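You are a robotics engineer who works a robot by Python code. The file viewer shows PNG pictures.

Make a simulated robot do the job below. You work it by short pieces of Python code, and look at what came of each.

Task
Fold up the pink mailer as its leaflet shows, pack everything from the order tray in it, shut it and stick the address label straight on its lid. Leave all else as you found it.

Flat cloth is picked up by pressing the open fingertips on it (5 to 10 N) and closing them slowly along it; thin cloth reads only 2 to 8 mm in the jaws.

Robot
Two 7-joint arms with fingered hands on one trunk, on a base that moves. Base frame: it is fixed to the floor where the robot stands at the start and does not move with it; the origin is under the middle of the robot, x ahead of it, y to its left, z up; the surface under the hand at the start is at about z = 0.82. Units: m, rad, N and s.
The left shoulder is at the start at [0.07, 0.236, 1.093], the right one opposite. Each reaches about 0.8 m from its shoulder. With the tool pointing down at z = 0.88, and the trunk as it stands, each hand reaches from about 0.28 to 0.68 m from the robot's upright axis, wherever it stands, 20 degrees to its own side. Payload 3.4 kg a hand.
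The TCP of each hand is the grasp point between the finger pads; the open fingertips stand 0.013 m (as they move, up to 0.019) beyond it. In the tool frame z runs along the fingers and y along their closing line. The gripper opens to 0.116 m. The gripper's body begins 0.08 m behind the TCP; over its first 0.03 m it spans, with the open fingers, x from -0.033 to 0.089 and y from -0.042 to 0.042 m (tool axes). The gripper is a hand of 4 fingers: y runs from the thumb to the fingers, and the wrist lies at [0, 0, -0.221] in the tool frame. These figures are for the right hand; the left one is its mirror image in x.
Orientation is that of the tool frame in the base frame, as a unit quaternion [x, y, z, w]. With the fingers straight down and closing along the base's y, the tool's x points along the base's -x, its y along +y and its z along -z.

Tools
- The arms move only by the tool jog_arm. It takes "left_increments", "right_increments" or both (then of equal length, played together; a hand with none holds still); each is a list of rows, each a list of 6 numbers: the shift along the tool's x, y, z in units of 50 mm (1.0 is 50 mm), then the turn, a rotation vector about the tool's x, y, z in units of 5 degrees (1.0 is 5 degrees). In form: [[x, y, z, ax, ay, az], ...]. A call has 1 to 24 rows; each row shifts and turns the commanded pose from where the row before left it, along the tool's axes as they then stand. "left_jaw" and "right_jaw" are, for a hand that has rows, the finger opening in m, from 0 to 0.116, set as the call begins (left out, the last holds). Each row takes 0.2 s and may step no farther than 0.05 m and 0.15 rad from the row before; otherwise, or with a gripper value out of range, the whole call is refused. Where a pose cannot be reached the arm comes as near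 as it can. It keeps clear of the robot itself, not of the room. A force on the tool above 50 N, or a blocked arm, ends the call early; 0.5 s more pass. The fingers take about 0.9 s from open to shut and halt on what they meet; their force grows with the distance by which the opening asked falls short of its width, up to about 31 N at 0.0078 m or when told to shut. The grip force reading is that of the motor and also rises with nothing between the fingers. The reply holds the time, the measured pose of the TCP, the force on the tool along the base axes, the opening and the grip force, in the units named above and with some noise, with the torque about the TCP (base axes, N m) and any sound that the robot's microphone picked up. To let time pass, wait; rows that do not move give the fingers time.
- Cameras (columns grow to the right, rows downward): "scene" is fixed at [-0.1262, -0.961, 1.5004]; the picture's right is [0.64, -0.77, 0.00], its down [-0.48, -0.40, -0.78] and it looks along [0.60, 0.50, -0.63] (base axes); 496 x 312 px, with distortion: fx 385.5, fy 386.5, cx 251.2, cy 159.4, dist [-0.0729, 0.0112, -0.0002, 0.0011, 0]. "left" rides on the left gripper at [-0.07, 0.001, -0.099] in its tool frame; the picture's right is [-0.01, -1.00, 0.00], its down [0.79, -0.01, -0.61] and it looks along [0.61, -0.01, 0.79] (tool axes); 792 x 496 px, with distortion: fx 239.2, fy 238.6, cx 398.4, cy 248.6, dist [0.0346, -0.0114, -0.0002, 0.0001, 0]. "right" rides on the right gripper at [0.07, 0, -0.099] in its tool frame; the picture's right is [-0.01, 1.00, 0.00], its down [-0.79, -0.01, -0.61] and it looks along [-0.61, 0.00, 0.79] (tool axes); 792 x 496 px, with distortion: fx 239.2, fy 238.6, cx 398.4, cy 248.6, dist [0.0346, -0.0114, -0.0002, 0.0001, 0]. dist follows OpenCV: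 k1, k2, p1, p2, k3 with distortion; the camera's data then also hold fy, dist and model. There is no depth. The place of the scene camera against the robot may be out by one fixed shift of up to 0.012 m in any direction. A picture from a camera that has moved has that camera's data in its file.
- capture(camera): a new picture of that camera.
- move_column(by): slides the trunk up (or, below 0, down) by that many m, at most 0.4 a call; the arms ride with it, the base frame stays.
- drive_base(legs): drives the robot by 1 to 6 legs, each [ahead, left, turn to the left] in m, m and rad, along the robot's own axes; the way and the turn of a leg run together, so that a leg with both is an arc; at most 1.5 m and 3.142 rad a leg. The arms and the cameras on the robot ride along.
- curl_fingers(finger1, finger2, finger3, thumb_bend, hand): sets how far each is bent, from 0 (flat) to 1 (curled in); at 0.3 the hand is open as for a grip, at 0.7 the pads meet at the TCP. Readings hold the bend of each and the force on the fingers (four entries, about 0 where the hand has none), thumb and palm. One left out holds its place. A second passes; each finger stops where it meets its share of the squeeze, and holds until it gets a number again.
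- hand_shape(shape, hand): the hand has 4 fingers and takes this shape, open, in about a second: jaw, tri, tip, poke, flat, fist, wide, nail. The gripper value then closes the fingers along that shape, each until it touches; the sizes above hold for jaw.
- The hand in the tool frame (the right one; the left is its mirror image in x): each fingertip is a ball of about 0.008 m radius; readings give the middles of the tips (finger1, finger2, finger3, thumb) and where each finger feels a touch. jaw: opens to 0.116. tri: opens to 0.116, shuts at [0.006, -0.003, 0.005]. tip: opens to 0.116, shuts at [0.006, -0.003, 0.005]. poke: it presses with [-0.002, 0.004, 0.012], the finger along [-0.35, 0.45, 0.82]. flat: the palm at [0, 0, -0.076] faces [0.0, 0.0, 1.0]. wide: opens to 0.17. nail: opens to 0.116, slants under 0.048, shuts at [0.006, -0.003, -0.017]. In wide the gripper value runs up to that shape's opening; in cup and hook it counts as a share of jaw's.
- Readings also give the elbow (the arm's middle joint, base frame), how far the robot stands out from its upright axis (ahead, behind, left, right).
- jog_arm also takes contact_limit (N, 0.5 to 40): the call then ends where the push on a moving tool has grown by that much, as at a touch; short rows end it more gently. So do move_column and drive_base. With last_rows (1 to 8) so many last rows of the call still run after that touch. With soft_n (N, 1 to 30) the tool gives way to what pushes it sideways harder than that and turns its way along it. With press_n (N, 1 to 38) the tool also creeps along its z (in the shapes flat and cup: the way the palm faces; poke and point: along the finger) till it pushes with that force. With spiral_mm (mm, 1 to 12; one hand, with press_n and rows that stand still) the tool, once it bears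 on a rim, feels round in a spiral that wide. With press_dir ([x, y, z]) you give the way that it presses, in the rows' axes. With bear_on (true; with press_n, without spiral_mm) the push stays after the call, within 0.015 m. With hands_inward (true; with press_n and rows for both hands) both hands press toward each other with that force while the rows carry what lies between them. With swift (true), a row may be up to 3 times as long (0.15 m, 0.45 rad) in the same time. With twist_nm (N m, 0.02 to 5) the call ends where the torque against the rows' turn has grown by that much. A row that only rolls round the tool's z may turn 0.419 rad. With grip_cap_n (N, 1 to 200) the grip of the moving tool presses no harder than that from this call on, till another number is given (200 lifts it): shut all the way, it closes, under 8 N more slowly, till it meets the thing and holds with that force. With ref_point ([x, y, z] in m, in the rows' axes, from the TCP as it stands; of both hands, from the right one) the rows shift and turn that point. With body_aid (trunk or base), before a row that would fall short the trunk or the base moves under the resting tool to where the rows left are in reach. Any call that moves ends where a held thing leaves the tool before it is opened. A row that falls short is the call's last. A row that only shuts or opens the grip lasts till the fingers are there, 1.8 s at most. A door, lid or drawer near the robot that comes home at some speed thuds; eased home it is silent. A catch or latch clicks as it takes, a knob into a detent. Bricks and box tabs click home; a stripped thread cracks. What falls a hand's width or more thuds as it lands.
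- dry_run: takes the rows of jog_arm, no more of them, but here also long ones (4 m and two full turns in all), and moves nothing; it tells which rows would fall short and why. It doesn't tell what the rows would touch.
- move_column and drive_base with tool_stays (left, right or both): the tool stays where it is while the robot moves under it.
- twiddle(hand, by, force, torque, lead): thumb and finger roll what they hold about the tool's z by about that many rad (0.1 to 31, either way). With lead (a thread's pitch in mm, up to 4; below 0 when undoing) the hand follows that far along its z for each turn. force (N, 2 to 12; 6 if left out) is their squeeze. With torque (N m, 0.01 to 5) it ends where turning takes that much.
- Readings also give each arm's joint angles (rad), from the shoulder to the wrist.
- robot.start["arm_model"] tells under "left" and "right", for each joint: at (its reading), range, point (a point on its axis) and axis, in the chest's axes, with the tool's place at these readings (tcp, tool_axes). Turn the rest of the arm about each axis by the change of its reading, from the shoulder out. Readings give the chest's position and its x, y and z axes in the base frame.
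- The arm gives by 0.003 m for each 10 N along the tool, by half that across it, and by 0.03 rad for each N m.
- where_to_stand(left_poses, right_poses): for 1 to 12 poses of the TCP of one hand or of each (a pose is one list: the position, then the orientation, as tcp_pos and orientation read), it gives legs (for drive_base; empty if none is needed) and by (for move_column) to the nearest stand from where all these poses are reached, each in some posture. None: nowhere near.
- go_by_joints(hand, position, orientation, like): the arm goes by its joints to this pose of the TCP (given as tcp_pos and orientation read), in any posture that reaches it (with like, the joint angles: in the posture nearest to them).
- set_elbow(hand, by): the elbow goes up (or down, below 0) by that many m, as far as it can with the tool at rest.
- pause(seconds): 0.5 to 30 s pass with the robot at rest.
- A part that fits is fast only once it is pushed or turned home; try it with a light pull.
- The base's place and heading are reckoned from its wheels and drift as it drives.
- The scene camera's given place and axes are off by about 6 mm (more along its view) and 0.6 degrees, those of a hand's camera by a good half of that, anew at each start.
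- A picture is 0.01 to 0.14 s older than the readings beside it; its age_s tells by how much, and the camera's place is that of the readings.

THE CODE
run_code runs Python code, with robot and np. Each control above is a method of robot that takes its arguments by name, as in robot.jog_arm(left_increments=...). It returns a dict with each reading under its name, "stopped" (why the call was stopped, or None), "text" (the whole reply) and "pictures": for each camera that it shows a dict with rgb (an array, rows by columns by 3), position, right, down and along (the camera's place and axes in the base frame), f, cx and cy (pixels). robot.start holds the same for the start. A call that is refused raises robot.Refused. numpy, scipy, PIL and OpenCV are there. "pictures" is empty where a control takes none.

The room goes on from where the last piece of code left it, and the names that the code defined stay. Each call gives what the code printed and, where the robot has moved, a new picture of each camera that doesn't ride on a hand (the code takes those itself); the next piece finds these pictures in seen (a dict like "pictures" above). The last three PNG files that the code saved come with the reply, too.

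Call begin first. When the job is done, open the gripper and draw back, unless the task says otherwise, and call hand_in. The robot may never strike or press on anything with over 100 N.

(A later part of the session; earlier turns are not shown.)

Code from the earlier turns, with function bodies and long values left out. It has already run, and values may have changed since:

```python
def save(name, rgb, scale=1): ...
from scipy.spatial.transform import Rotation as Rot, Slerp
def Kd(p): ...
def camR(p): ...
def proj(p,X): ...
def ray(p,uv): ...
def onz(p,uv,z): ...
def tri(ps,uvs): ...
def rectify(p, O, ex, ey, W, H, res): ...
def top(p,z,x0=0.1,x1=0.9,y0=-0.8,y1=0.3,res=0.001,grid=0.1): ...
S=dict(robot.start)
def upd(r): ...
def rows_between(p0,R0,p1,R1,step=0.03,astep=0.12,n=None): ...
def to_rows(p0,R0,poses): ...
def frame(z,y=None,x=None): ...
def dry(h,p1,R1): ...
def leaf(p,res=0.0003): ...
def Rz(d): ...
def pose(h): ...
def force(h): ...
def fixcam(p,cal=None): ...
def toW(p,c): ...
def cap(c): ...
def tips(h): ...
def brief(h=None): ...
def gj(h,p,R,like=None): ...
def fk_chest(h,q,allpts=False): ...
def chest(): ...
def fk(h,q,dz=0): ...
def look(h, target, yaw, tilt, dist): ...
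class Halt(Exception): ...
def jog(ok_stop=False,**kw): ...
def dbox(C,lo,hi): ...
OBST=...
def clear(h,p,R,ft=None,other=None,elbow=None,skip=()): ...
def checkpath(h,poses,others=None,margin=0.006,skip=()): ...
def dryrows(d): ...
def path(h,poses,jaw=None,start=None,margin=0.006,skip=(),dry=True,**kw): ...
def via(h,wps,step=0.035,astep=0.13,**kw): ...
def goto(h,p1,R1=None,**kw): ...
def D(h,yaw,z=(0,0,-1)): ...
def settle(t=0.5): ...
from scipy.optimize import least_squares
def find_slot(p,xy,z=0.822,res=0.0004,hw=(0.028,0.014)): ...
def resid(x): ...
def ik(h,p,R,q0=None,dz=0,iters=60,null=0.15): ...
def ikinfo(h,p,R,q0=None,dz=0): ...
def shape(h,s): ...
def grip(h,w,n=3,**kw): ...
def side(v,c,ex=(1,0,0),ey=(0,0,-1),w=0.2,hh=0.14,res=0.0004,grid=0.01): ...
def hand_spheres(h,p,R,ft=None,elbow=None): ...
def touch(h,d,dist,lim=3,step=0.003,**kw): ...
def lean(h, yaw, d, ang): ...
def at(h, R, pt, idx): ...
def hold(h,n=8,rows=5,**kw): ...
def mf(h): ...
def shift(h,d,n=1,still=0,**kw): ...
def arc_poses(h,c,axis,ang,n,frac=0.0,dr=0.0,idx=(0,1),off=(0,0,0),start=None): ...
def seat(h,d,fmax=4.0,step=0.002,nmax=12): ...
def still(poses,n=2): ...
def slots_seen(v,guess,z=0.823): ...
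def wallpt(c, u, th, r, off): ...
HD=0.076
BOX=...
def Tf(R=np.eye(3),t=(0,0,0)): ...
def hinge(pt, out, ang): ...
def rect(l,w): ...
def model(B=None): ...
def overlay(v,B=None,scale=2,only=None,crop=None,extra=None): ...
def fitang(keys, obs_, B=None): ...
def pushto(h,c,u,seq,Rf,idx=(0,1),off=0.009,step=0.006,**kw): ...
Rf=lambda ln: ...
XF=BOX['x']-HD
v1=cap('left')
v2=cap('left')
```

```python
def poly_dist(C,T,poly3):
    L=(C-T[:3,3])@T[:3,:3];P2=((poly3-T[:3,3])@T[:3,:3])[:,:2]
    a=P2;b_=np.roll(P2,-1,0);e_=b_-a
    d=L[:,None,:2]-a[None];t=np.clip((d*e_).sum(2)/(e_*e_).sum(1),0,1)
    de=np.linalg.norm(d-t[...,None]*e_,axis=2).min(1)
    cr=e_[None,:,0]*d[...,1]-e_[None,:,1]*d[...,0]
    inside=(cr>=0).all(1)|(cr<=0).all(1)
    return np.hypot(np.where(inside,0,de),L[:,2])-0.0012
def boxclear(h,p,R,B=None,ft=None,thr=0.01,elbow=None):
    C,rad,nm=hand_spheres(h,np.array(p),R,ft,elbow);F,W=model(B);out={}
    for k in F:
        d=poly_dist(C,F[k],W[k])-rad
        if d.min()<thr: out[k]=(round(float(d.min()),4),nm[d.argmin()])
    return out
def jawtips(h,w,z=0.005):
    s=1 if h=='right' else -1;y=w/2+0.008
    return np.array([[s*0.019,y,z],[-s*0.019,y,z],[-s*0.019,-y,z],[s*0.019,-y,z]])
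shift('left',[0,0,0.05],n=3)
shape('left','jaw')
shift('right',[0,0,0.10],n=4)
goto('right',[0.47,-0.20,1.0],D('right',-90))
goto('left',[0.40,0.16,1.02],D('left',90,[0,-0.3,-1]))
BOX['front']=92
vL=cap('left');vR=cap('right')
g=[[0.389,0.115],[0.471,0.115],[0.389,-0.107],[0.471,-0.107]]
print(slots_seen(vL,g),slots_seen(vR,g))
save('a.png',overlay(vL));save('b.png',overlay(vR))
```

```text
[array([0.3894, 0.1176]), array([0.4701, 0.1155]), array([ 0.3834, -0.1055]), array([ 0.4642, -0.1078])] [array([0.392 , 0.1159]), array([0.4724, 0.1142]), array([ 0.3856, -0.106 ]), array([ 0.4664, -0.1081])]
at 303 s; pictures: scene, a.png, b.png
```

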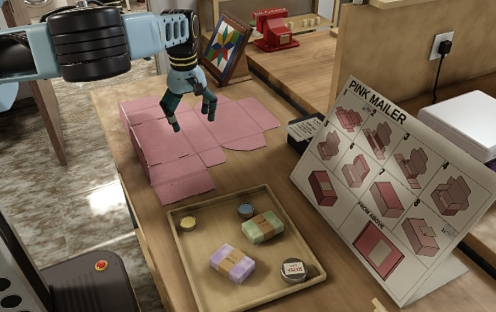

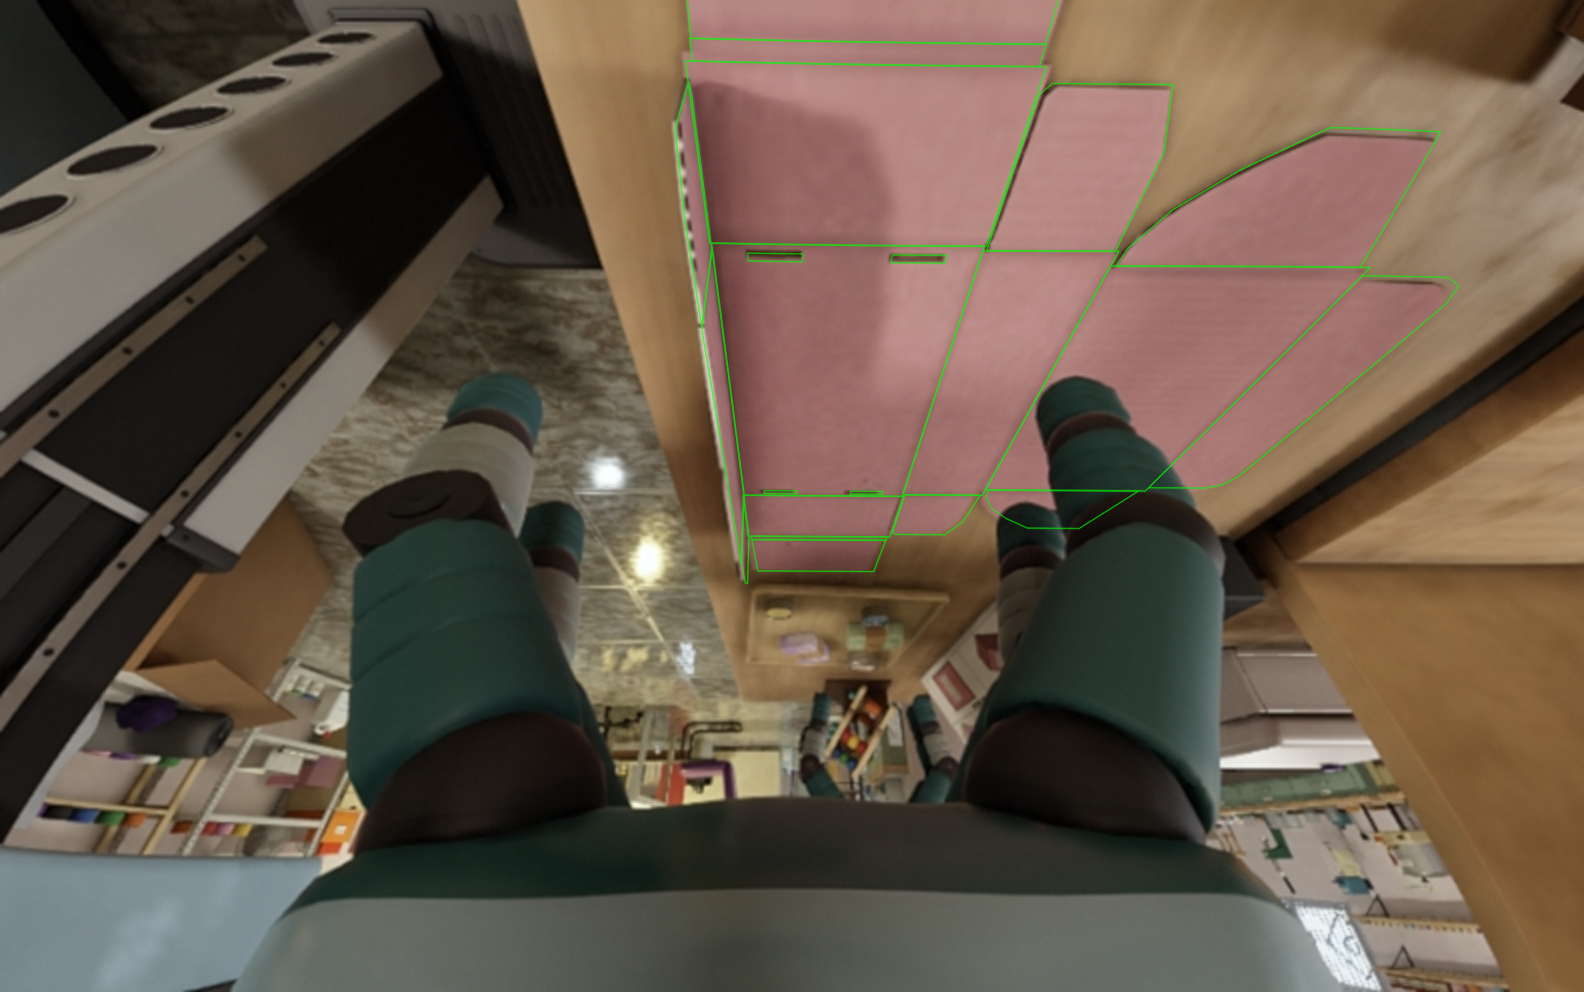

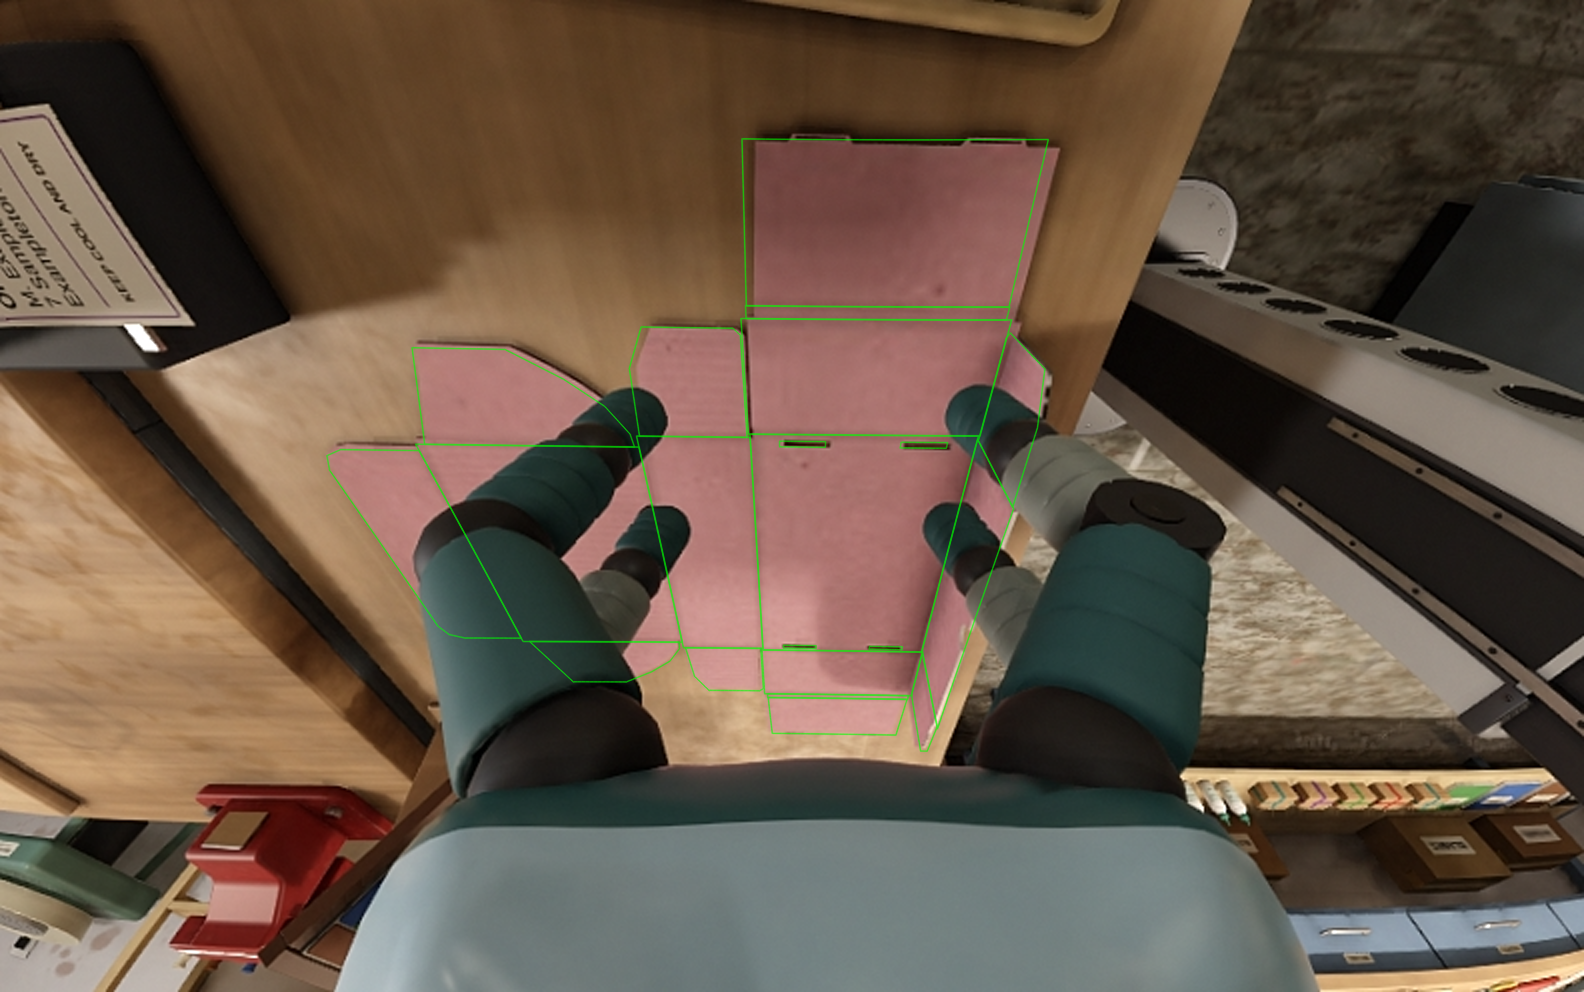

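```python
SL=np.array([[-0.0408,0.1112],[0.0408,0.1112],[-0.0408,-0.1112],[0.0408,-0.1112]])
def locate(vs,update=True):
    g=[(Rz(BOX['yaw']).apply([*s,0]))[:2]+[BOX['x'],BOX['y']] for s in SL];A=[];Bv=[]
    for v in vs:
        for s,X in zip(SL,slots_seen(v,g)):
            if X is not None: A.append(s);Bv.append(X)
    if len(A)<2: print('slots not seen',len(A)); return
    A=np.array(A);Bv=np.array(Bv)
    f=lambda x:(Rz(x[2]).apply(np.c_[A,np.zeros(len(A))])[:,:2]+x[:2]-Bv).ravel()
    s=least_squares(f,[BOX['x'],BOX['y'],BOX['yaw']],x_scale=[.001,.001,1])
    print('box',s.x,'n',len(A),'res mm',(s.fun.std()*1000).round(2))
    if update: BOX['x'],BOX['y'],BOX['yaw']=s.x
locate([vL,vR])
def bx(p): return Rz(BOX['yaw']).apply(p)+[BOX['x'],BOX['y'],BOX['z']]
def bd(d): return Rz(BOX['yaw']).apply(d)
def tcp_for(R,pt,ft,idx): return np.array(pt)-R.apply(np.array(ft)[list(idx)].mean(0))
ft=jawtips('right',0.05)
az=68
dvec=[np.cos(np.deg2rad(az)),np.sin(np.deg2rad(az))]
R0f=lean('right',az+90,dvec,55)   # camera on the near side
print(R0f.as_matrix())
low=(2,3) if (R0f.apply(ft)[2,2]<R0f.apply(ft)[0,2]) else (0,1); print(low)
R0g=lean('right',az-90,dvec,55); lowg=(0,1) if low==(2,3) else (2,3)
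for name,R0_,lo in (('near',R0f,low),('far',R0g,lowg)):
  q=None
  for th in (0,20,40,60,80,100):
    c=bx([HD,-0.135,0]); t=wallpt(c,bd([1,0,0]),max(th,7),0.145,0.009)
    R=Rot.from_rotvec(bd([0,-1,0])*np.deg2rad(th*0.72))*R0_
    p=tcp_for(R,t,ft,lo); print(name,th,end=' ')
    q=ikinfo('right',p,R,q,dz=-0.08)
    cl=clear('right',p,R,ft,other=(np.array([0.39,0.06,0.836]),D('left',90)),elbow=fk('right',q,-0.08)[2][3])
    print('     ',{k:(round(float(a),3),b_) for k,(a,b_) in cl.items() if a<0.03},boxclear('right',p,R,dict(BOX,back=max(th,7)),ft))
```

```text
box [ 0.4279  0.0045 -1.5467] n 8 res mm 0.95
[[-0.9272  0.2149  0.3069]
 [ 0.3746  0.5318  0.7595]
 [ 0.      0.8192 -0.5736]]
(2, 3)
near 0 right err 0.0000 q [ 1.25  0.57 -1.61  0.89 -0.61  0.8   1.69] margin 0.85 j4 elb [ 0.3  -0.36  1.09]
      {'table': (0.013, 'f')} {'dustR': (-0.0099, 'f')}
near 20 right err 0.0000 q [ 1.22  0.77 -1.56  1.25 -0.66  0.53  1.58] margin 1.00 j3 elb [ 0.27 -0.4   1.09]
      {} {'dustR': (-0.0093, 'f')}
near 40 right err 0.0000 q [ 1.16  0.97 -1.48  1.59 -0.71  0.31  1.44] margin 0.92 j4 elb [ 0.24 -0.44  1.1 ]
      {} {'dustR': (-0.0086, 'f')}
near 60 right err 0.0000 q [ 0.87  1.11 -1.21  1.87 -0.7   0.14  1.15] margin 0.64 j4 elb [ 0.19 -0.47  1.08]
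      {} {'dustR': (-0.0096, 'f')}
near 80 right err 0.0000 q [ 0.2   1.07 -0.6   2.07 -0.68  0.13  0.72] margin 0.44 j4 elb [ 0.12 -0.47  1.03]
      {} {'dustR': (-0.0076, 'f')}
near 100 right err 0.0000 q [-0.29  0.77 -0.19  2.16 -0.76  0.33  0.32] margin 0.35 j4 elb [ 0.04 -0.42  0.97]
      {} {'dustR': (-0.0086, 'tip'), 'earFR': (0.0022, 'cam')}
far 0 right err 0.0000 q [ 1.16  0.57 -1.41  0.89 -0.81  0.84 -1.38] margin 0.85 j4 elb [ 0.3  -0.36  1.07]
      {'table': (0.013, 'f')} {'dustR': (-0.0099, 'f')}
far 20 right err 0.0000 q [ 1.1   0.77 -1.37  1.25 -0.87  0.59 -1.46] margin 1.17 j2 elb [ 0.27 -0.4   1.08]
      {} {'dustR': (-0.0093, 'f')}
far 40 right err 0.0000 q [ 1.03  0.95 -1.31  1.59 -0.92  0.36 -1.56] margin 0.92 j4 elb [ 0.23 -0.44  1.08]
      {} {'dustR': (-0.0086, 'f')}
far 60 right err 0.0000 q [ 0.78  1.09 -1.11  1.87 -0.9   0.17 -1.82] margin 0.64 j4 elb [ 0.19 -0.46  1.07]
      {} {'dustR': (-0.0096, 'f')}
far 80 right err 0.0000 q [ 0.1   0.98 -0.45  2.07 -1.12  0.21 -2.04] margin 0.44 j4 elb [ 0.11 -0.45  1.01]
      {} {'dustR': (-0.0076, 'f')}
far 100 right err 0.0000 q [-0.33  0.34  0.02  2.16 -1.36  0.68 -2.43] margin 0.35 j4 elb [ 0.01 -0.33  0.92]
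      {} {'dustR': (-0.0086, 'tip')}
at 303 s; pictures: none, as the robot has not moved
```

```python
OBST['holder']=([0.705,-0.31,0.8],[0.88,-0.18,0.895])
upd(robot.move_column(by=-0.07)); brief()
yawb=BOX['yaw']
pw=bx([-HD+0.002,0.0,0.056])
goto('left',pw+[0,0,0.06],D('left',90+yawb),jaw=0.04)
goto('left',pw,D('left',90+yawb),step=0.015)
grip('left',0.0,6,grip_cap_n=12); brief('left')
t0=bx([HD+0.125,-0.195,0]); t0[2]=0.86
via('right',[([0.52,-0.27,0.98],lean('right',az+150,dvec,20)),([0.56,-0.25,0.96],lean('right',az+90,dvec,45)),(tcp_for(R0f,t0,ft,low),R0f)],jaw=0.05)
brief('right'); print(tips('right'))
save('a.png',overlay(cap('right')))
```

```text
left p [0.4005 0.1601 0.9497] z [ 0.   -0.29 -0.96] y [-1. -0. -0.] F [ 0.7 -0.5  0.1] w 0.1156 ff [0.0, 0.0, 0.0, 0.0, 0.1, 0.0] J [ 1.35  1.11 -1.37  2.14 -1.5   1.37  1.01] elb [0.21 0.47 1.15]
right p [ 0.4679 -0.1985  0.9303] z [ 0.01 -0.   -1.  ] y [-1.   -0.   -0.01] F [ 0.  -0.1  0. ] w 0.0687 ff [0.1, 0.0, 0.0, 0.0, 0.0, 0.0] J [ 1.9   0.83 -2.05  1.84 -1.43  1.29  0.94] elb [ 0.27 -0.42  1.23]
left p [0.3529 0.0063 0.8783] z [-0.  0. -1.] y [-1.    0.02  0.  ] F [-0.5  0.8 -0.5] w 0.0013 ff [11.1, 11.0, 12.2, 0.0, 10.1, 0.0] J [ 1.37  0.37 -1.63  1.96 -1.79  1.52  1.57] elb [0.33 0.31 1.12]
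right p [ 0.6298 -0.1822  0.8874] z [ 0.3   0.76 -0.58] y [0.22 0.53 0.82] F [ 0.3 -0.2 -0.6] w 0.0499 ff [0.1, 0.1, 0.0, 0.0, 0.0, 0.0] J [ 1.35  0.77 -1.75  1.06 -0.49  0.81  1.63] elb [ 0.28 -0.41  1.13]
[[ 0.6211 -0.1543  0.9112]
 [ 0.6562 -0.1676  0.9116]
 [ 0.6407 -0.2034  0.8581]
 [ 0.6062 -0.1885  0.858 ]]
at 316 s; pictures: scene, a.png
```

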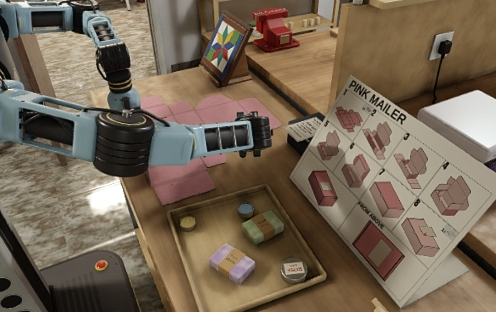

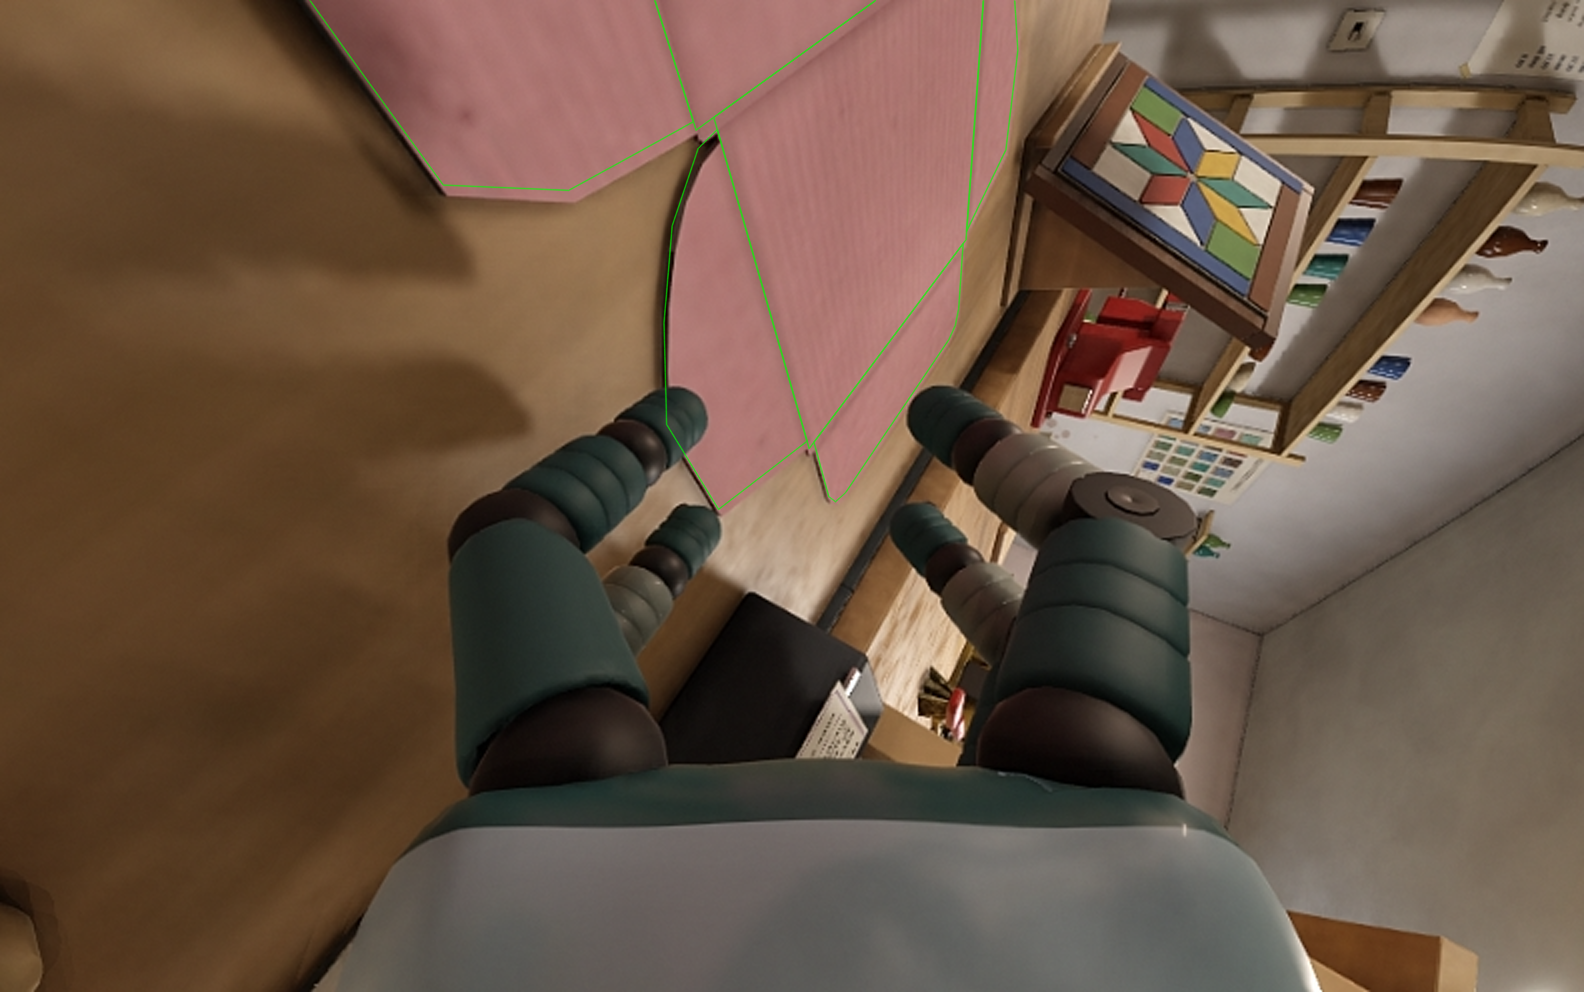

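```python
pL0,RL0=pose('left')
goto('right',tcp_for(R0f,[t0[0]-0.005,t0[1]-0.012,0.835],ft,low),R0f,step=0.01,margin=0.002)
path('left',still(rows_between(pL0,RL0,pL0+[0.008,0,0.09],Rot.from_euler('y',6,degrees=True)*RL0,step=0.008),3)); print(mf('left'),S['left_moment'])
v=cap('right'); save('a.png',overlay(v)); print(tips('right'))
```

```text
[ 0.4128 -0.0986 -0.56  ] [0.01, -0.01, 0.01]
[[ 0.6157 -0.1659  0.8898]
 [ 0.6508 -0.1792  0.8903]
 [ 0.6353 -0.2151  0.8368]
 [ 0.6008 -0.2002  0.8367]]
at 320 s; pictures: scene, a.png
```

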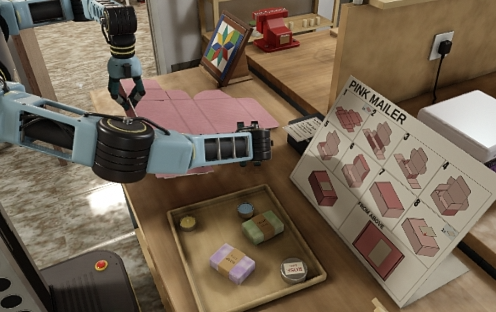

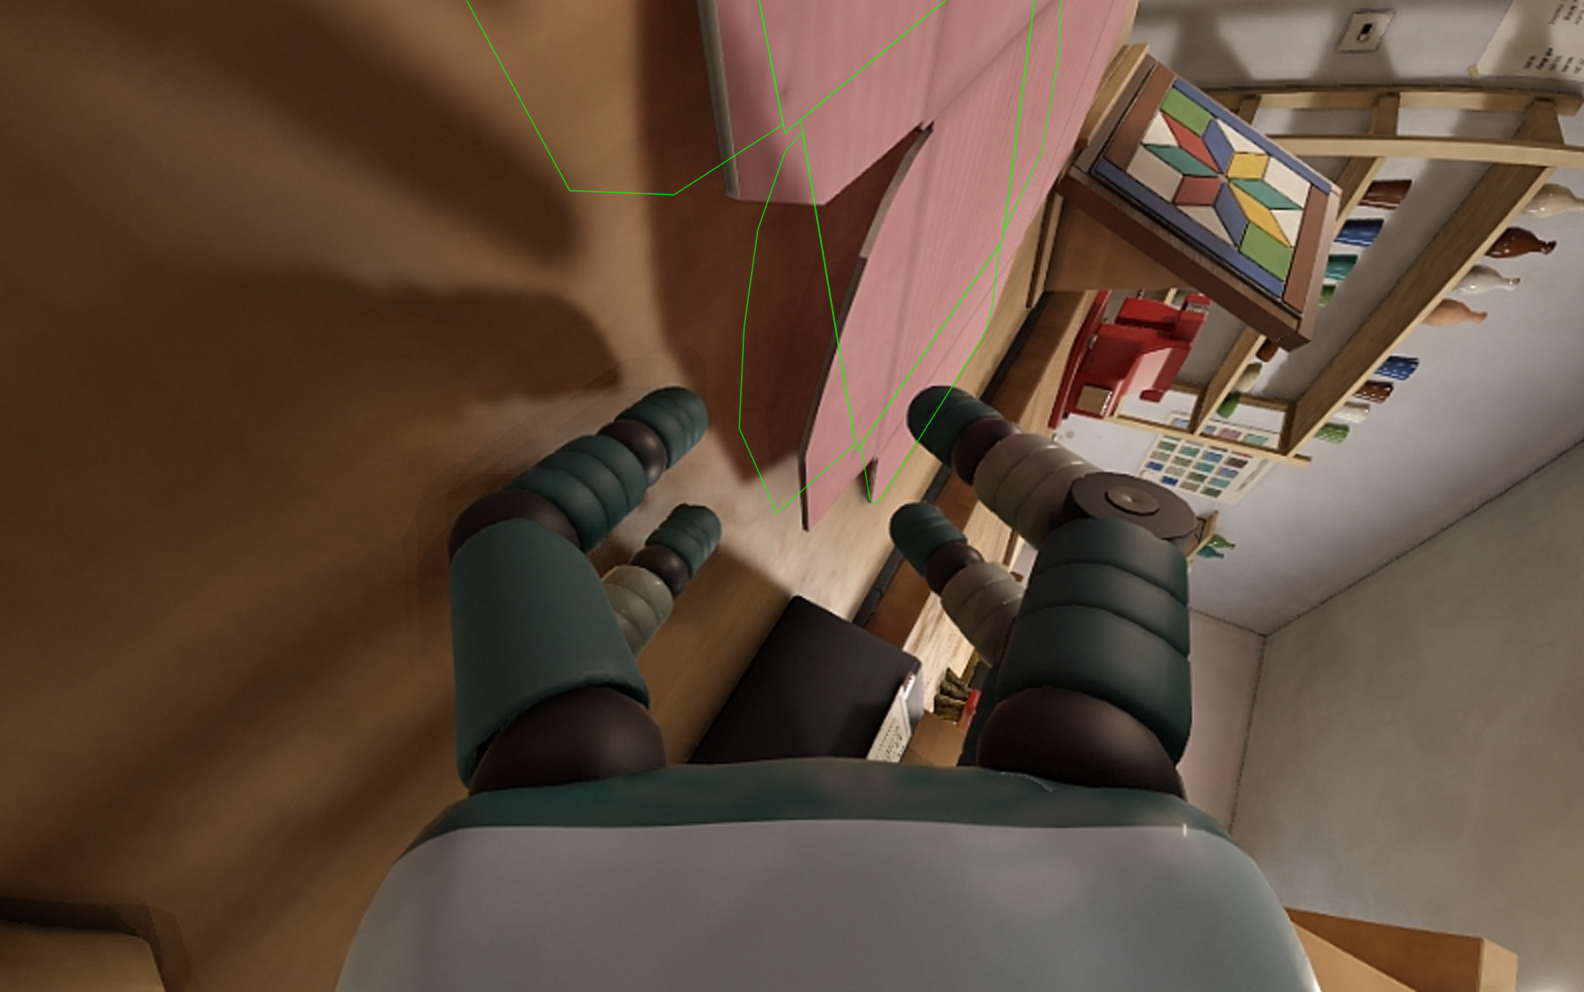

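```python
t1=bx([HD+0.145,-0.140,0]); t1[2]=0.833
goto('right',tcp_for(R0f,t1,ft,low),R0f,step=0.008,margin=0.002); print(tips('right'),force('right'))
v1=cap('right')
p,R=pose('left')
path('left',still(rows_between(p,R,pL0+[0,0,0.001],RL0,step=0.008),3)); print(mf('left'),mf('right'))
grip('left',0.04,4,grip_cap_n=200)
shift('left',[0,0,0.05],n=3)
v2=cap('left'); locate([v2],False)
save('a.png',overlay(cap('right'),dict(BOX,back=7)));save('b.png',overlay(v2,dict(BOX,back=7)))
```

```text
[[ 0.6426 -0.0993  0.8864]
 [ 0.6776 -0.1127  0.8871]
 [ 0.6636 -0.1491  0.8321]
 [ 0.6281 -0.1332  0.8329]] [-0.1292  0.0575 -0.2   ]
[ 0.2909  0.2188 -0.14  ] [ 0.1193  0.1636 -1.1   ]
slots not seen 0
at 329 s; pictures: scene, a.png, b.png
```

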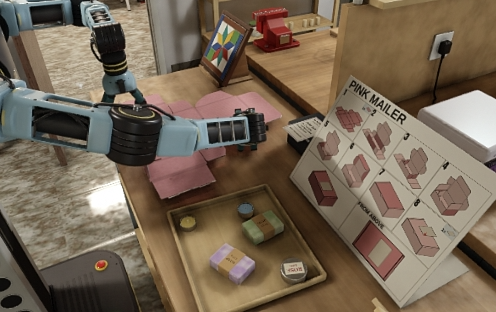

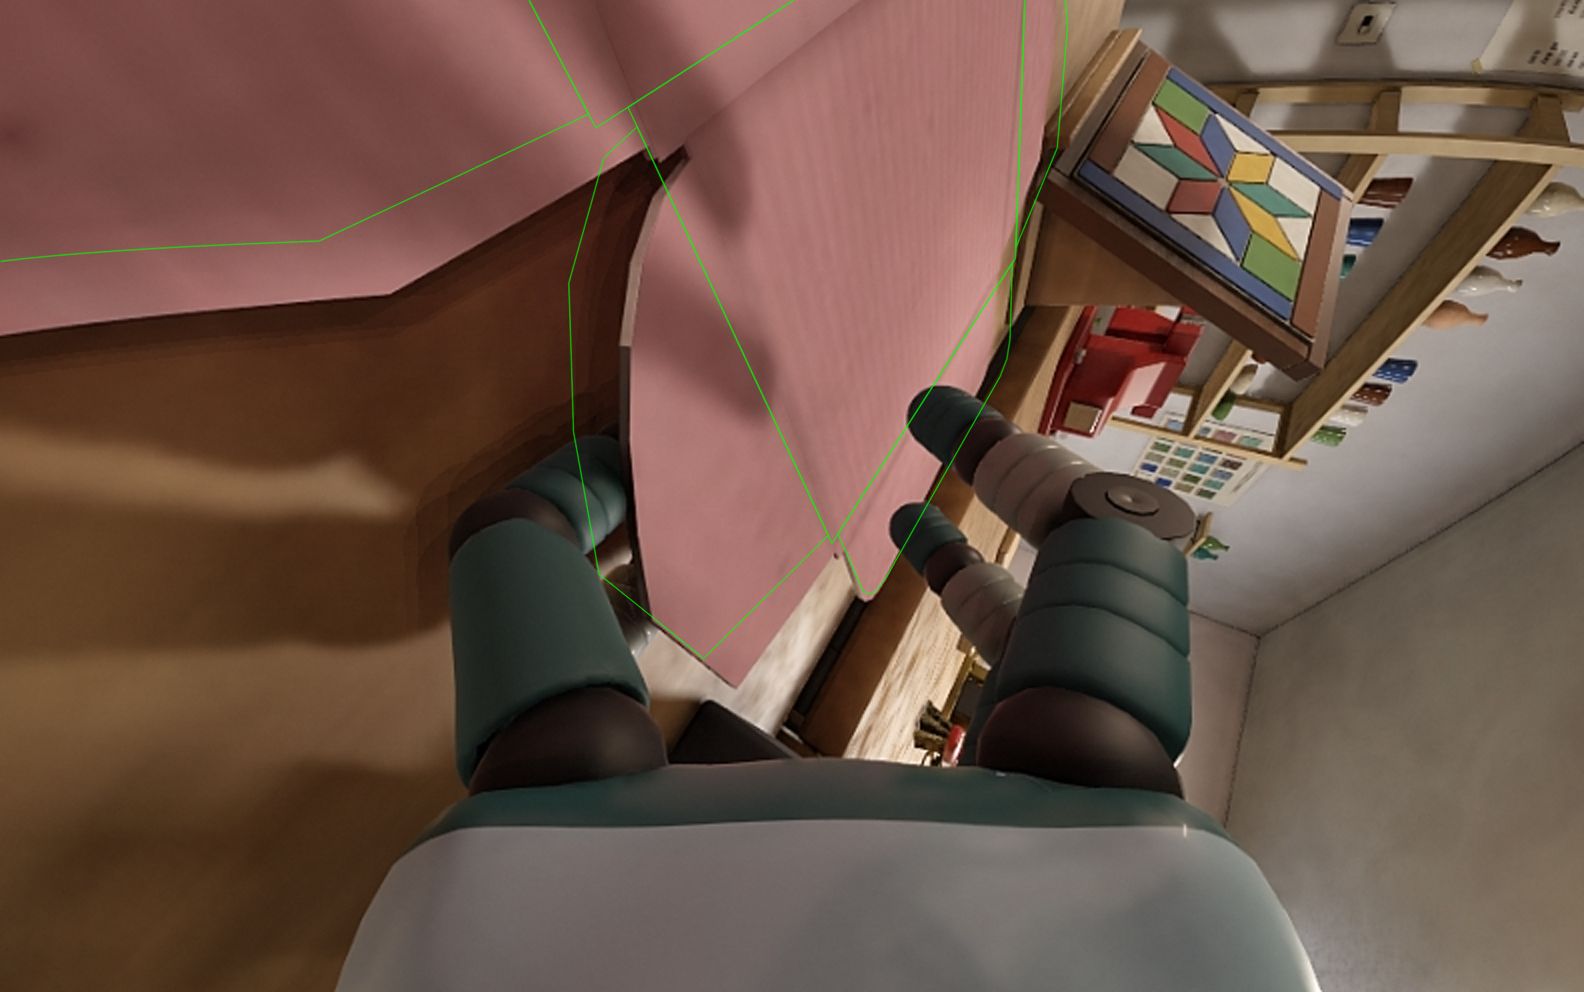

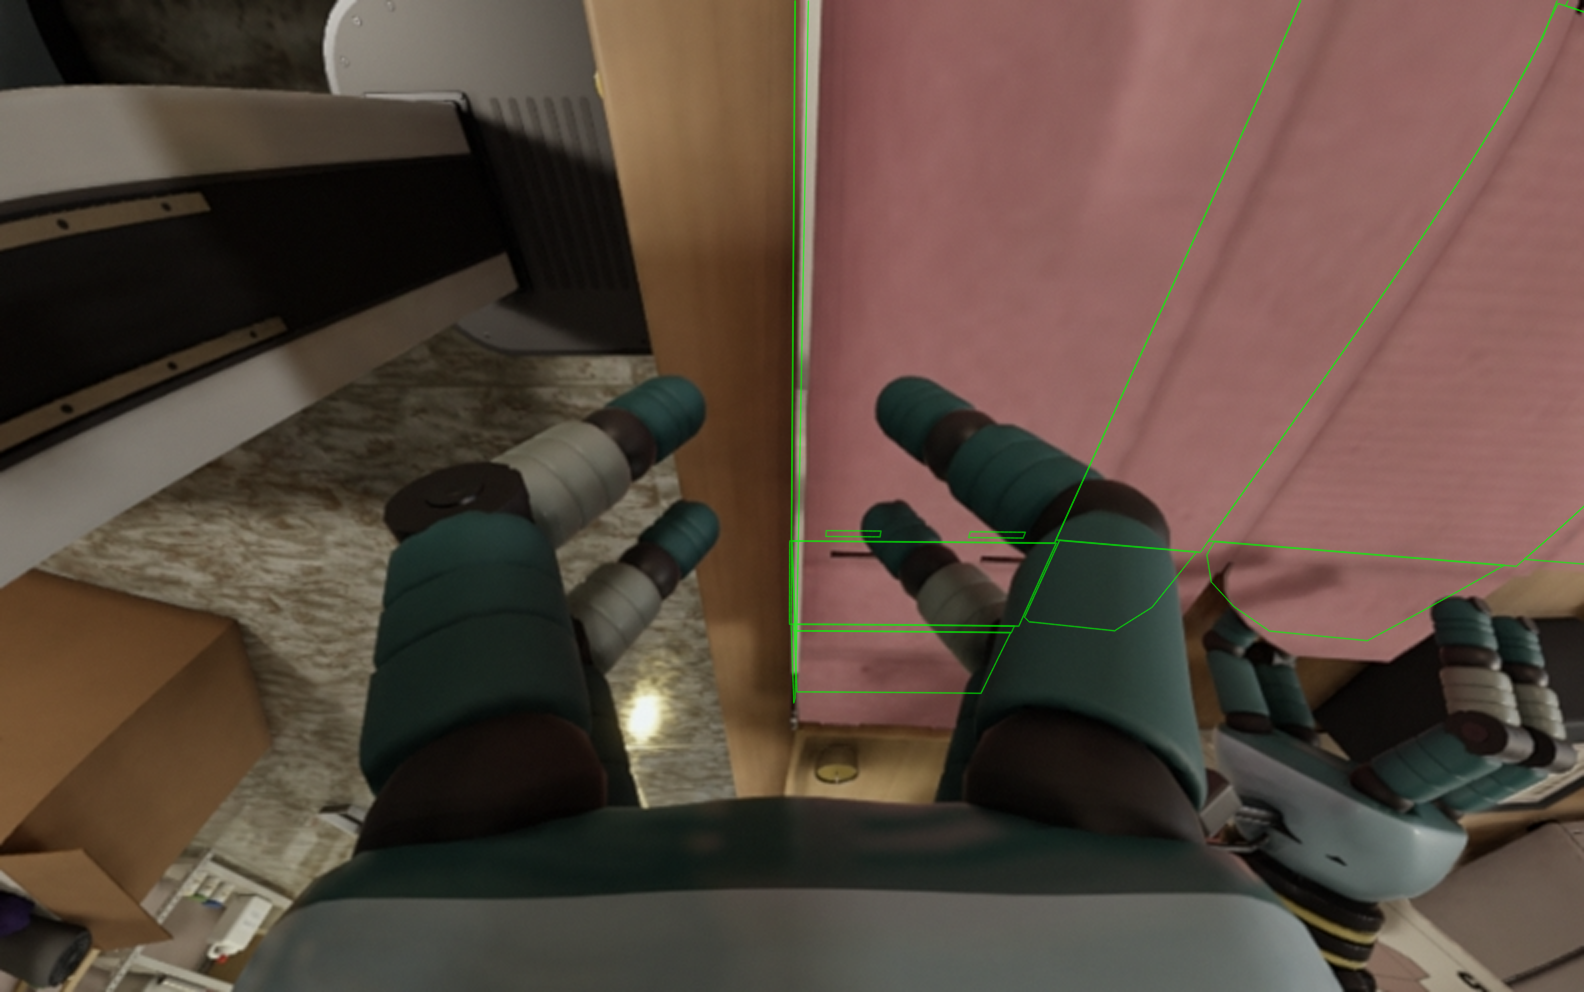

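```python
Rh=D('left',165); ph=np.array([0.408,0.02,0.836])
ikinfo('left',ph,Rh); print(boxclear('left',ph,Rh,dict(BOX,back=100),jawtips('left',0.07),thr=0.02))
goto('left',ph+[0,0,0.10],Rh,jaw=0.07)
goto('left',ph+[0,0,0.025],Rh)
touch('left',[0,0,-1],0.035,8,0.003); hold('left',28,8); brief('left'); print(mf('right'))
v=cap('left'); save('a.png',overlay(v,dict(BOX,back=7)));save('b.png',overlay(cap('right'),dict(BOX,back=7)))
```

```text
left err 0.0000 q [ 1.13  0.37 -1.47  1.73 -1.99  1.57  2.65] margin 0.36 j7 elb [0.31 0.31 1.07]
{'base': (-0.0002, 'tip'), 'front': (0.0095, 'f'), 'lid': (0.0096, 'wrist'), 'tuck': (0.0049, 'wrist')}
  >> stopped in row 12 (left hand): the force on the tool changed by as much as was asked; the commanded pose now lies on the row's line, as far along as the tool got
left p [0.4096 0.0197 0.8363] z [ 0. -0. -1.] y [-0.26 -0.97  0.  ] F [ 0.8  0.6 28.4] w 0.0709 ff [8.8, 4.7, 4.7, 0.0, 10.3, 0.0] J [ 1.28  0.38 -1.63  1.73 -1.87  1.45  2.68] elb [0.32 0.31 1.1 ]
[ 0.3934 -0.0204 -1.67  ]
at 338 s; pictures: scene, a.png, b.png
```

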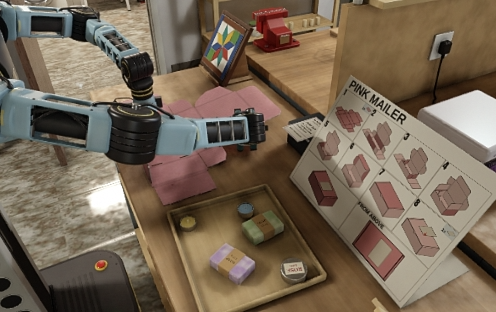

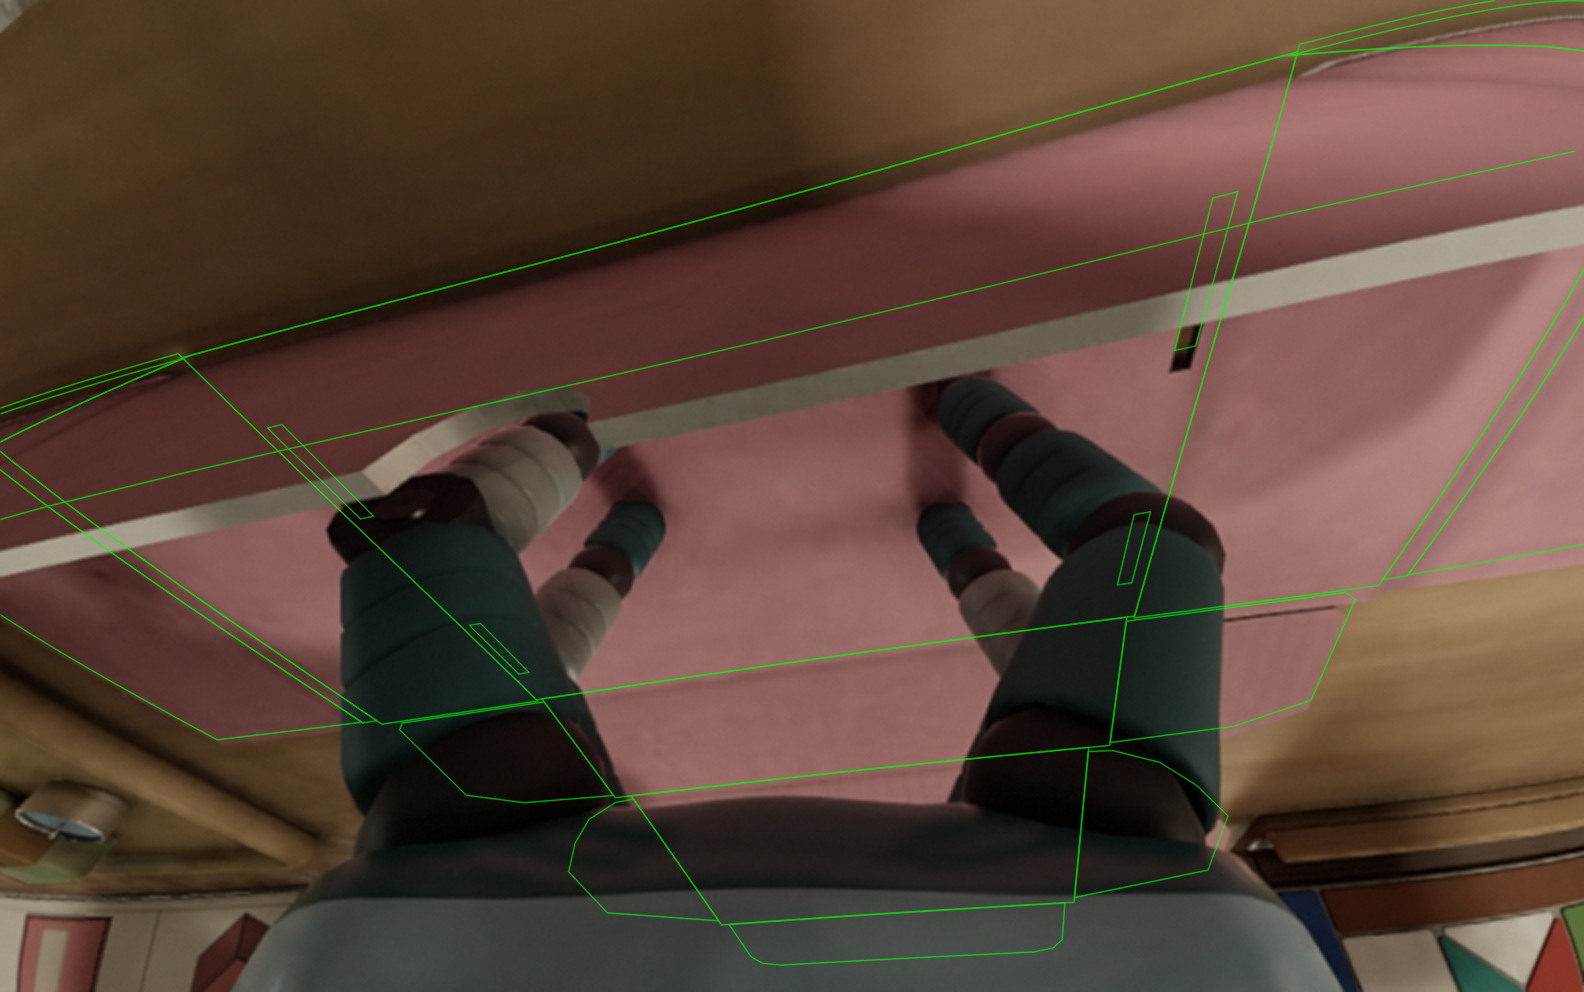

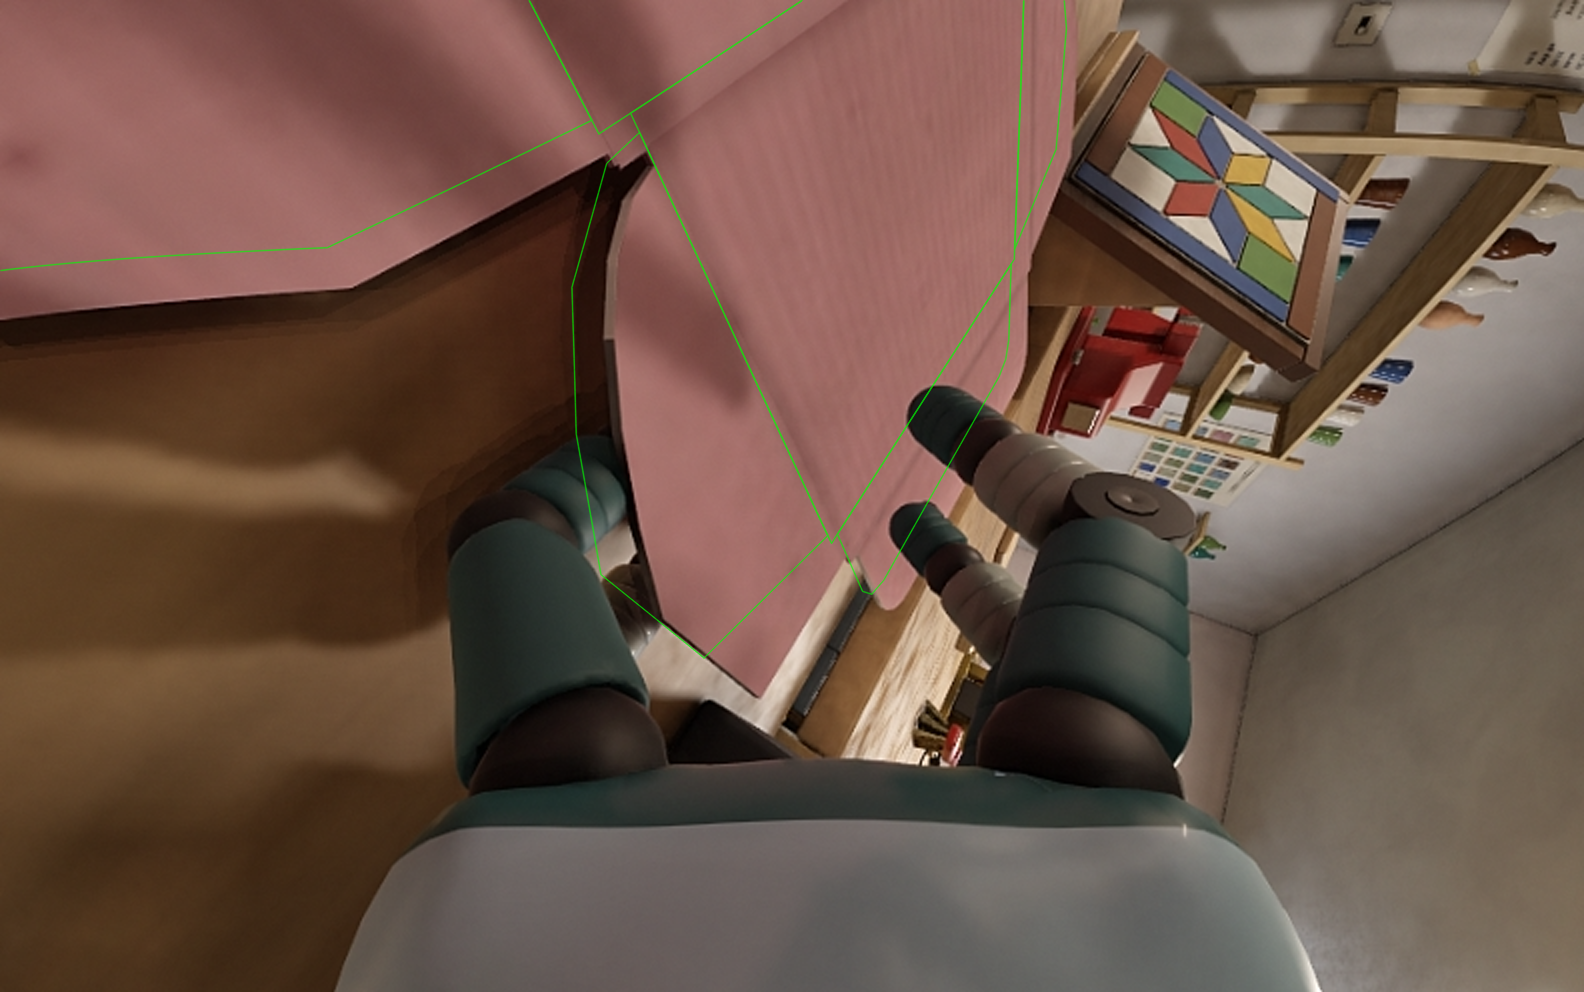

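```python
BOX['x']+=0.008
def forkpose(th,ln=64,r=0.14,y=-0.128,fr=0.78):
    c=bx([HD,y,0]); t=wallpt(c,bd([1,0,0]),th,r,0.009)
    R=Rot.from_rotvec(bd([0,-1,0])*np.deg2rad(th*fr))*lean('right',az+90,dvec,ln)
    return tcp_for(R,t,ft,low),R
def through(h,wps,step=0.008,astep=0.06,nstill=3,**kw):
    p0,R0=pose(h);poses=[]
    for p,R in wps:
        poses+=rows_between(p0,R0,np.array(p,float),R,step,astep);p0,R0=np.array(p,float),R
    return path(h,still(poses,nstill),**kw)
through('right',[forkpose(14,60,y=-0.135),forkpose(22)],margin=0.002); print(mf('right'),mf('left'))
v1=cap('right')
through('right',[forkpose(t) for t in (30,38,45)]); print(mf('right'),mf('left'))
save('a.png',overlay(v1,dict(BOX,back=22)));save('b.png',overlay(cap('right'),dict(BOX,back=45)))
```

```text
[ 1.0041 -2.6995 -2.71  ] [ 0.8311  0.5975 27.72  ]
[ 0.9222 -0.5886 -2.38  ] [ 1.1507  0.8809 27.74  ]
at 344 s; pictures: scene, a.png, b.png
```

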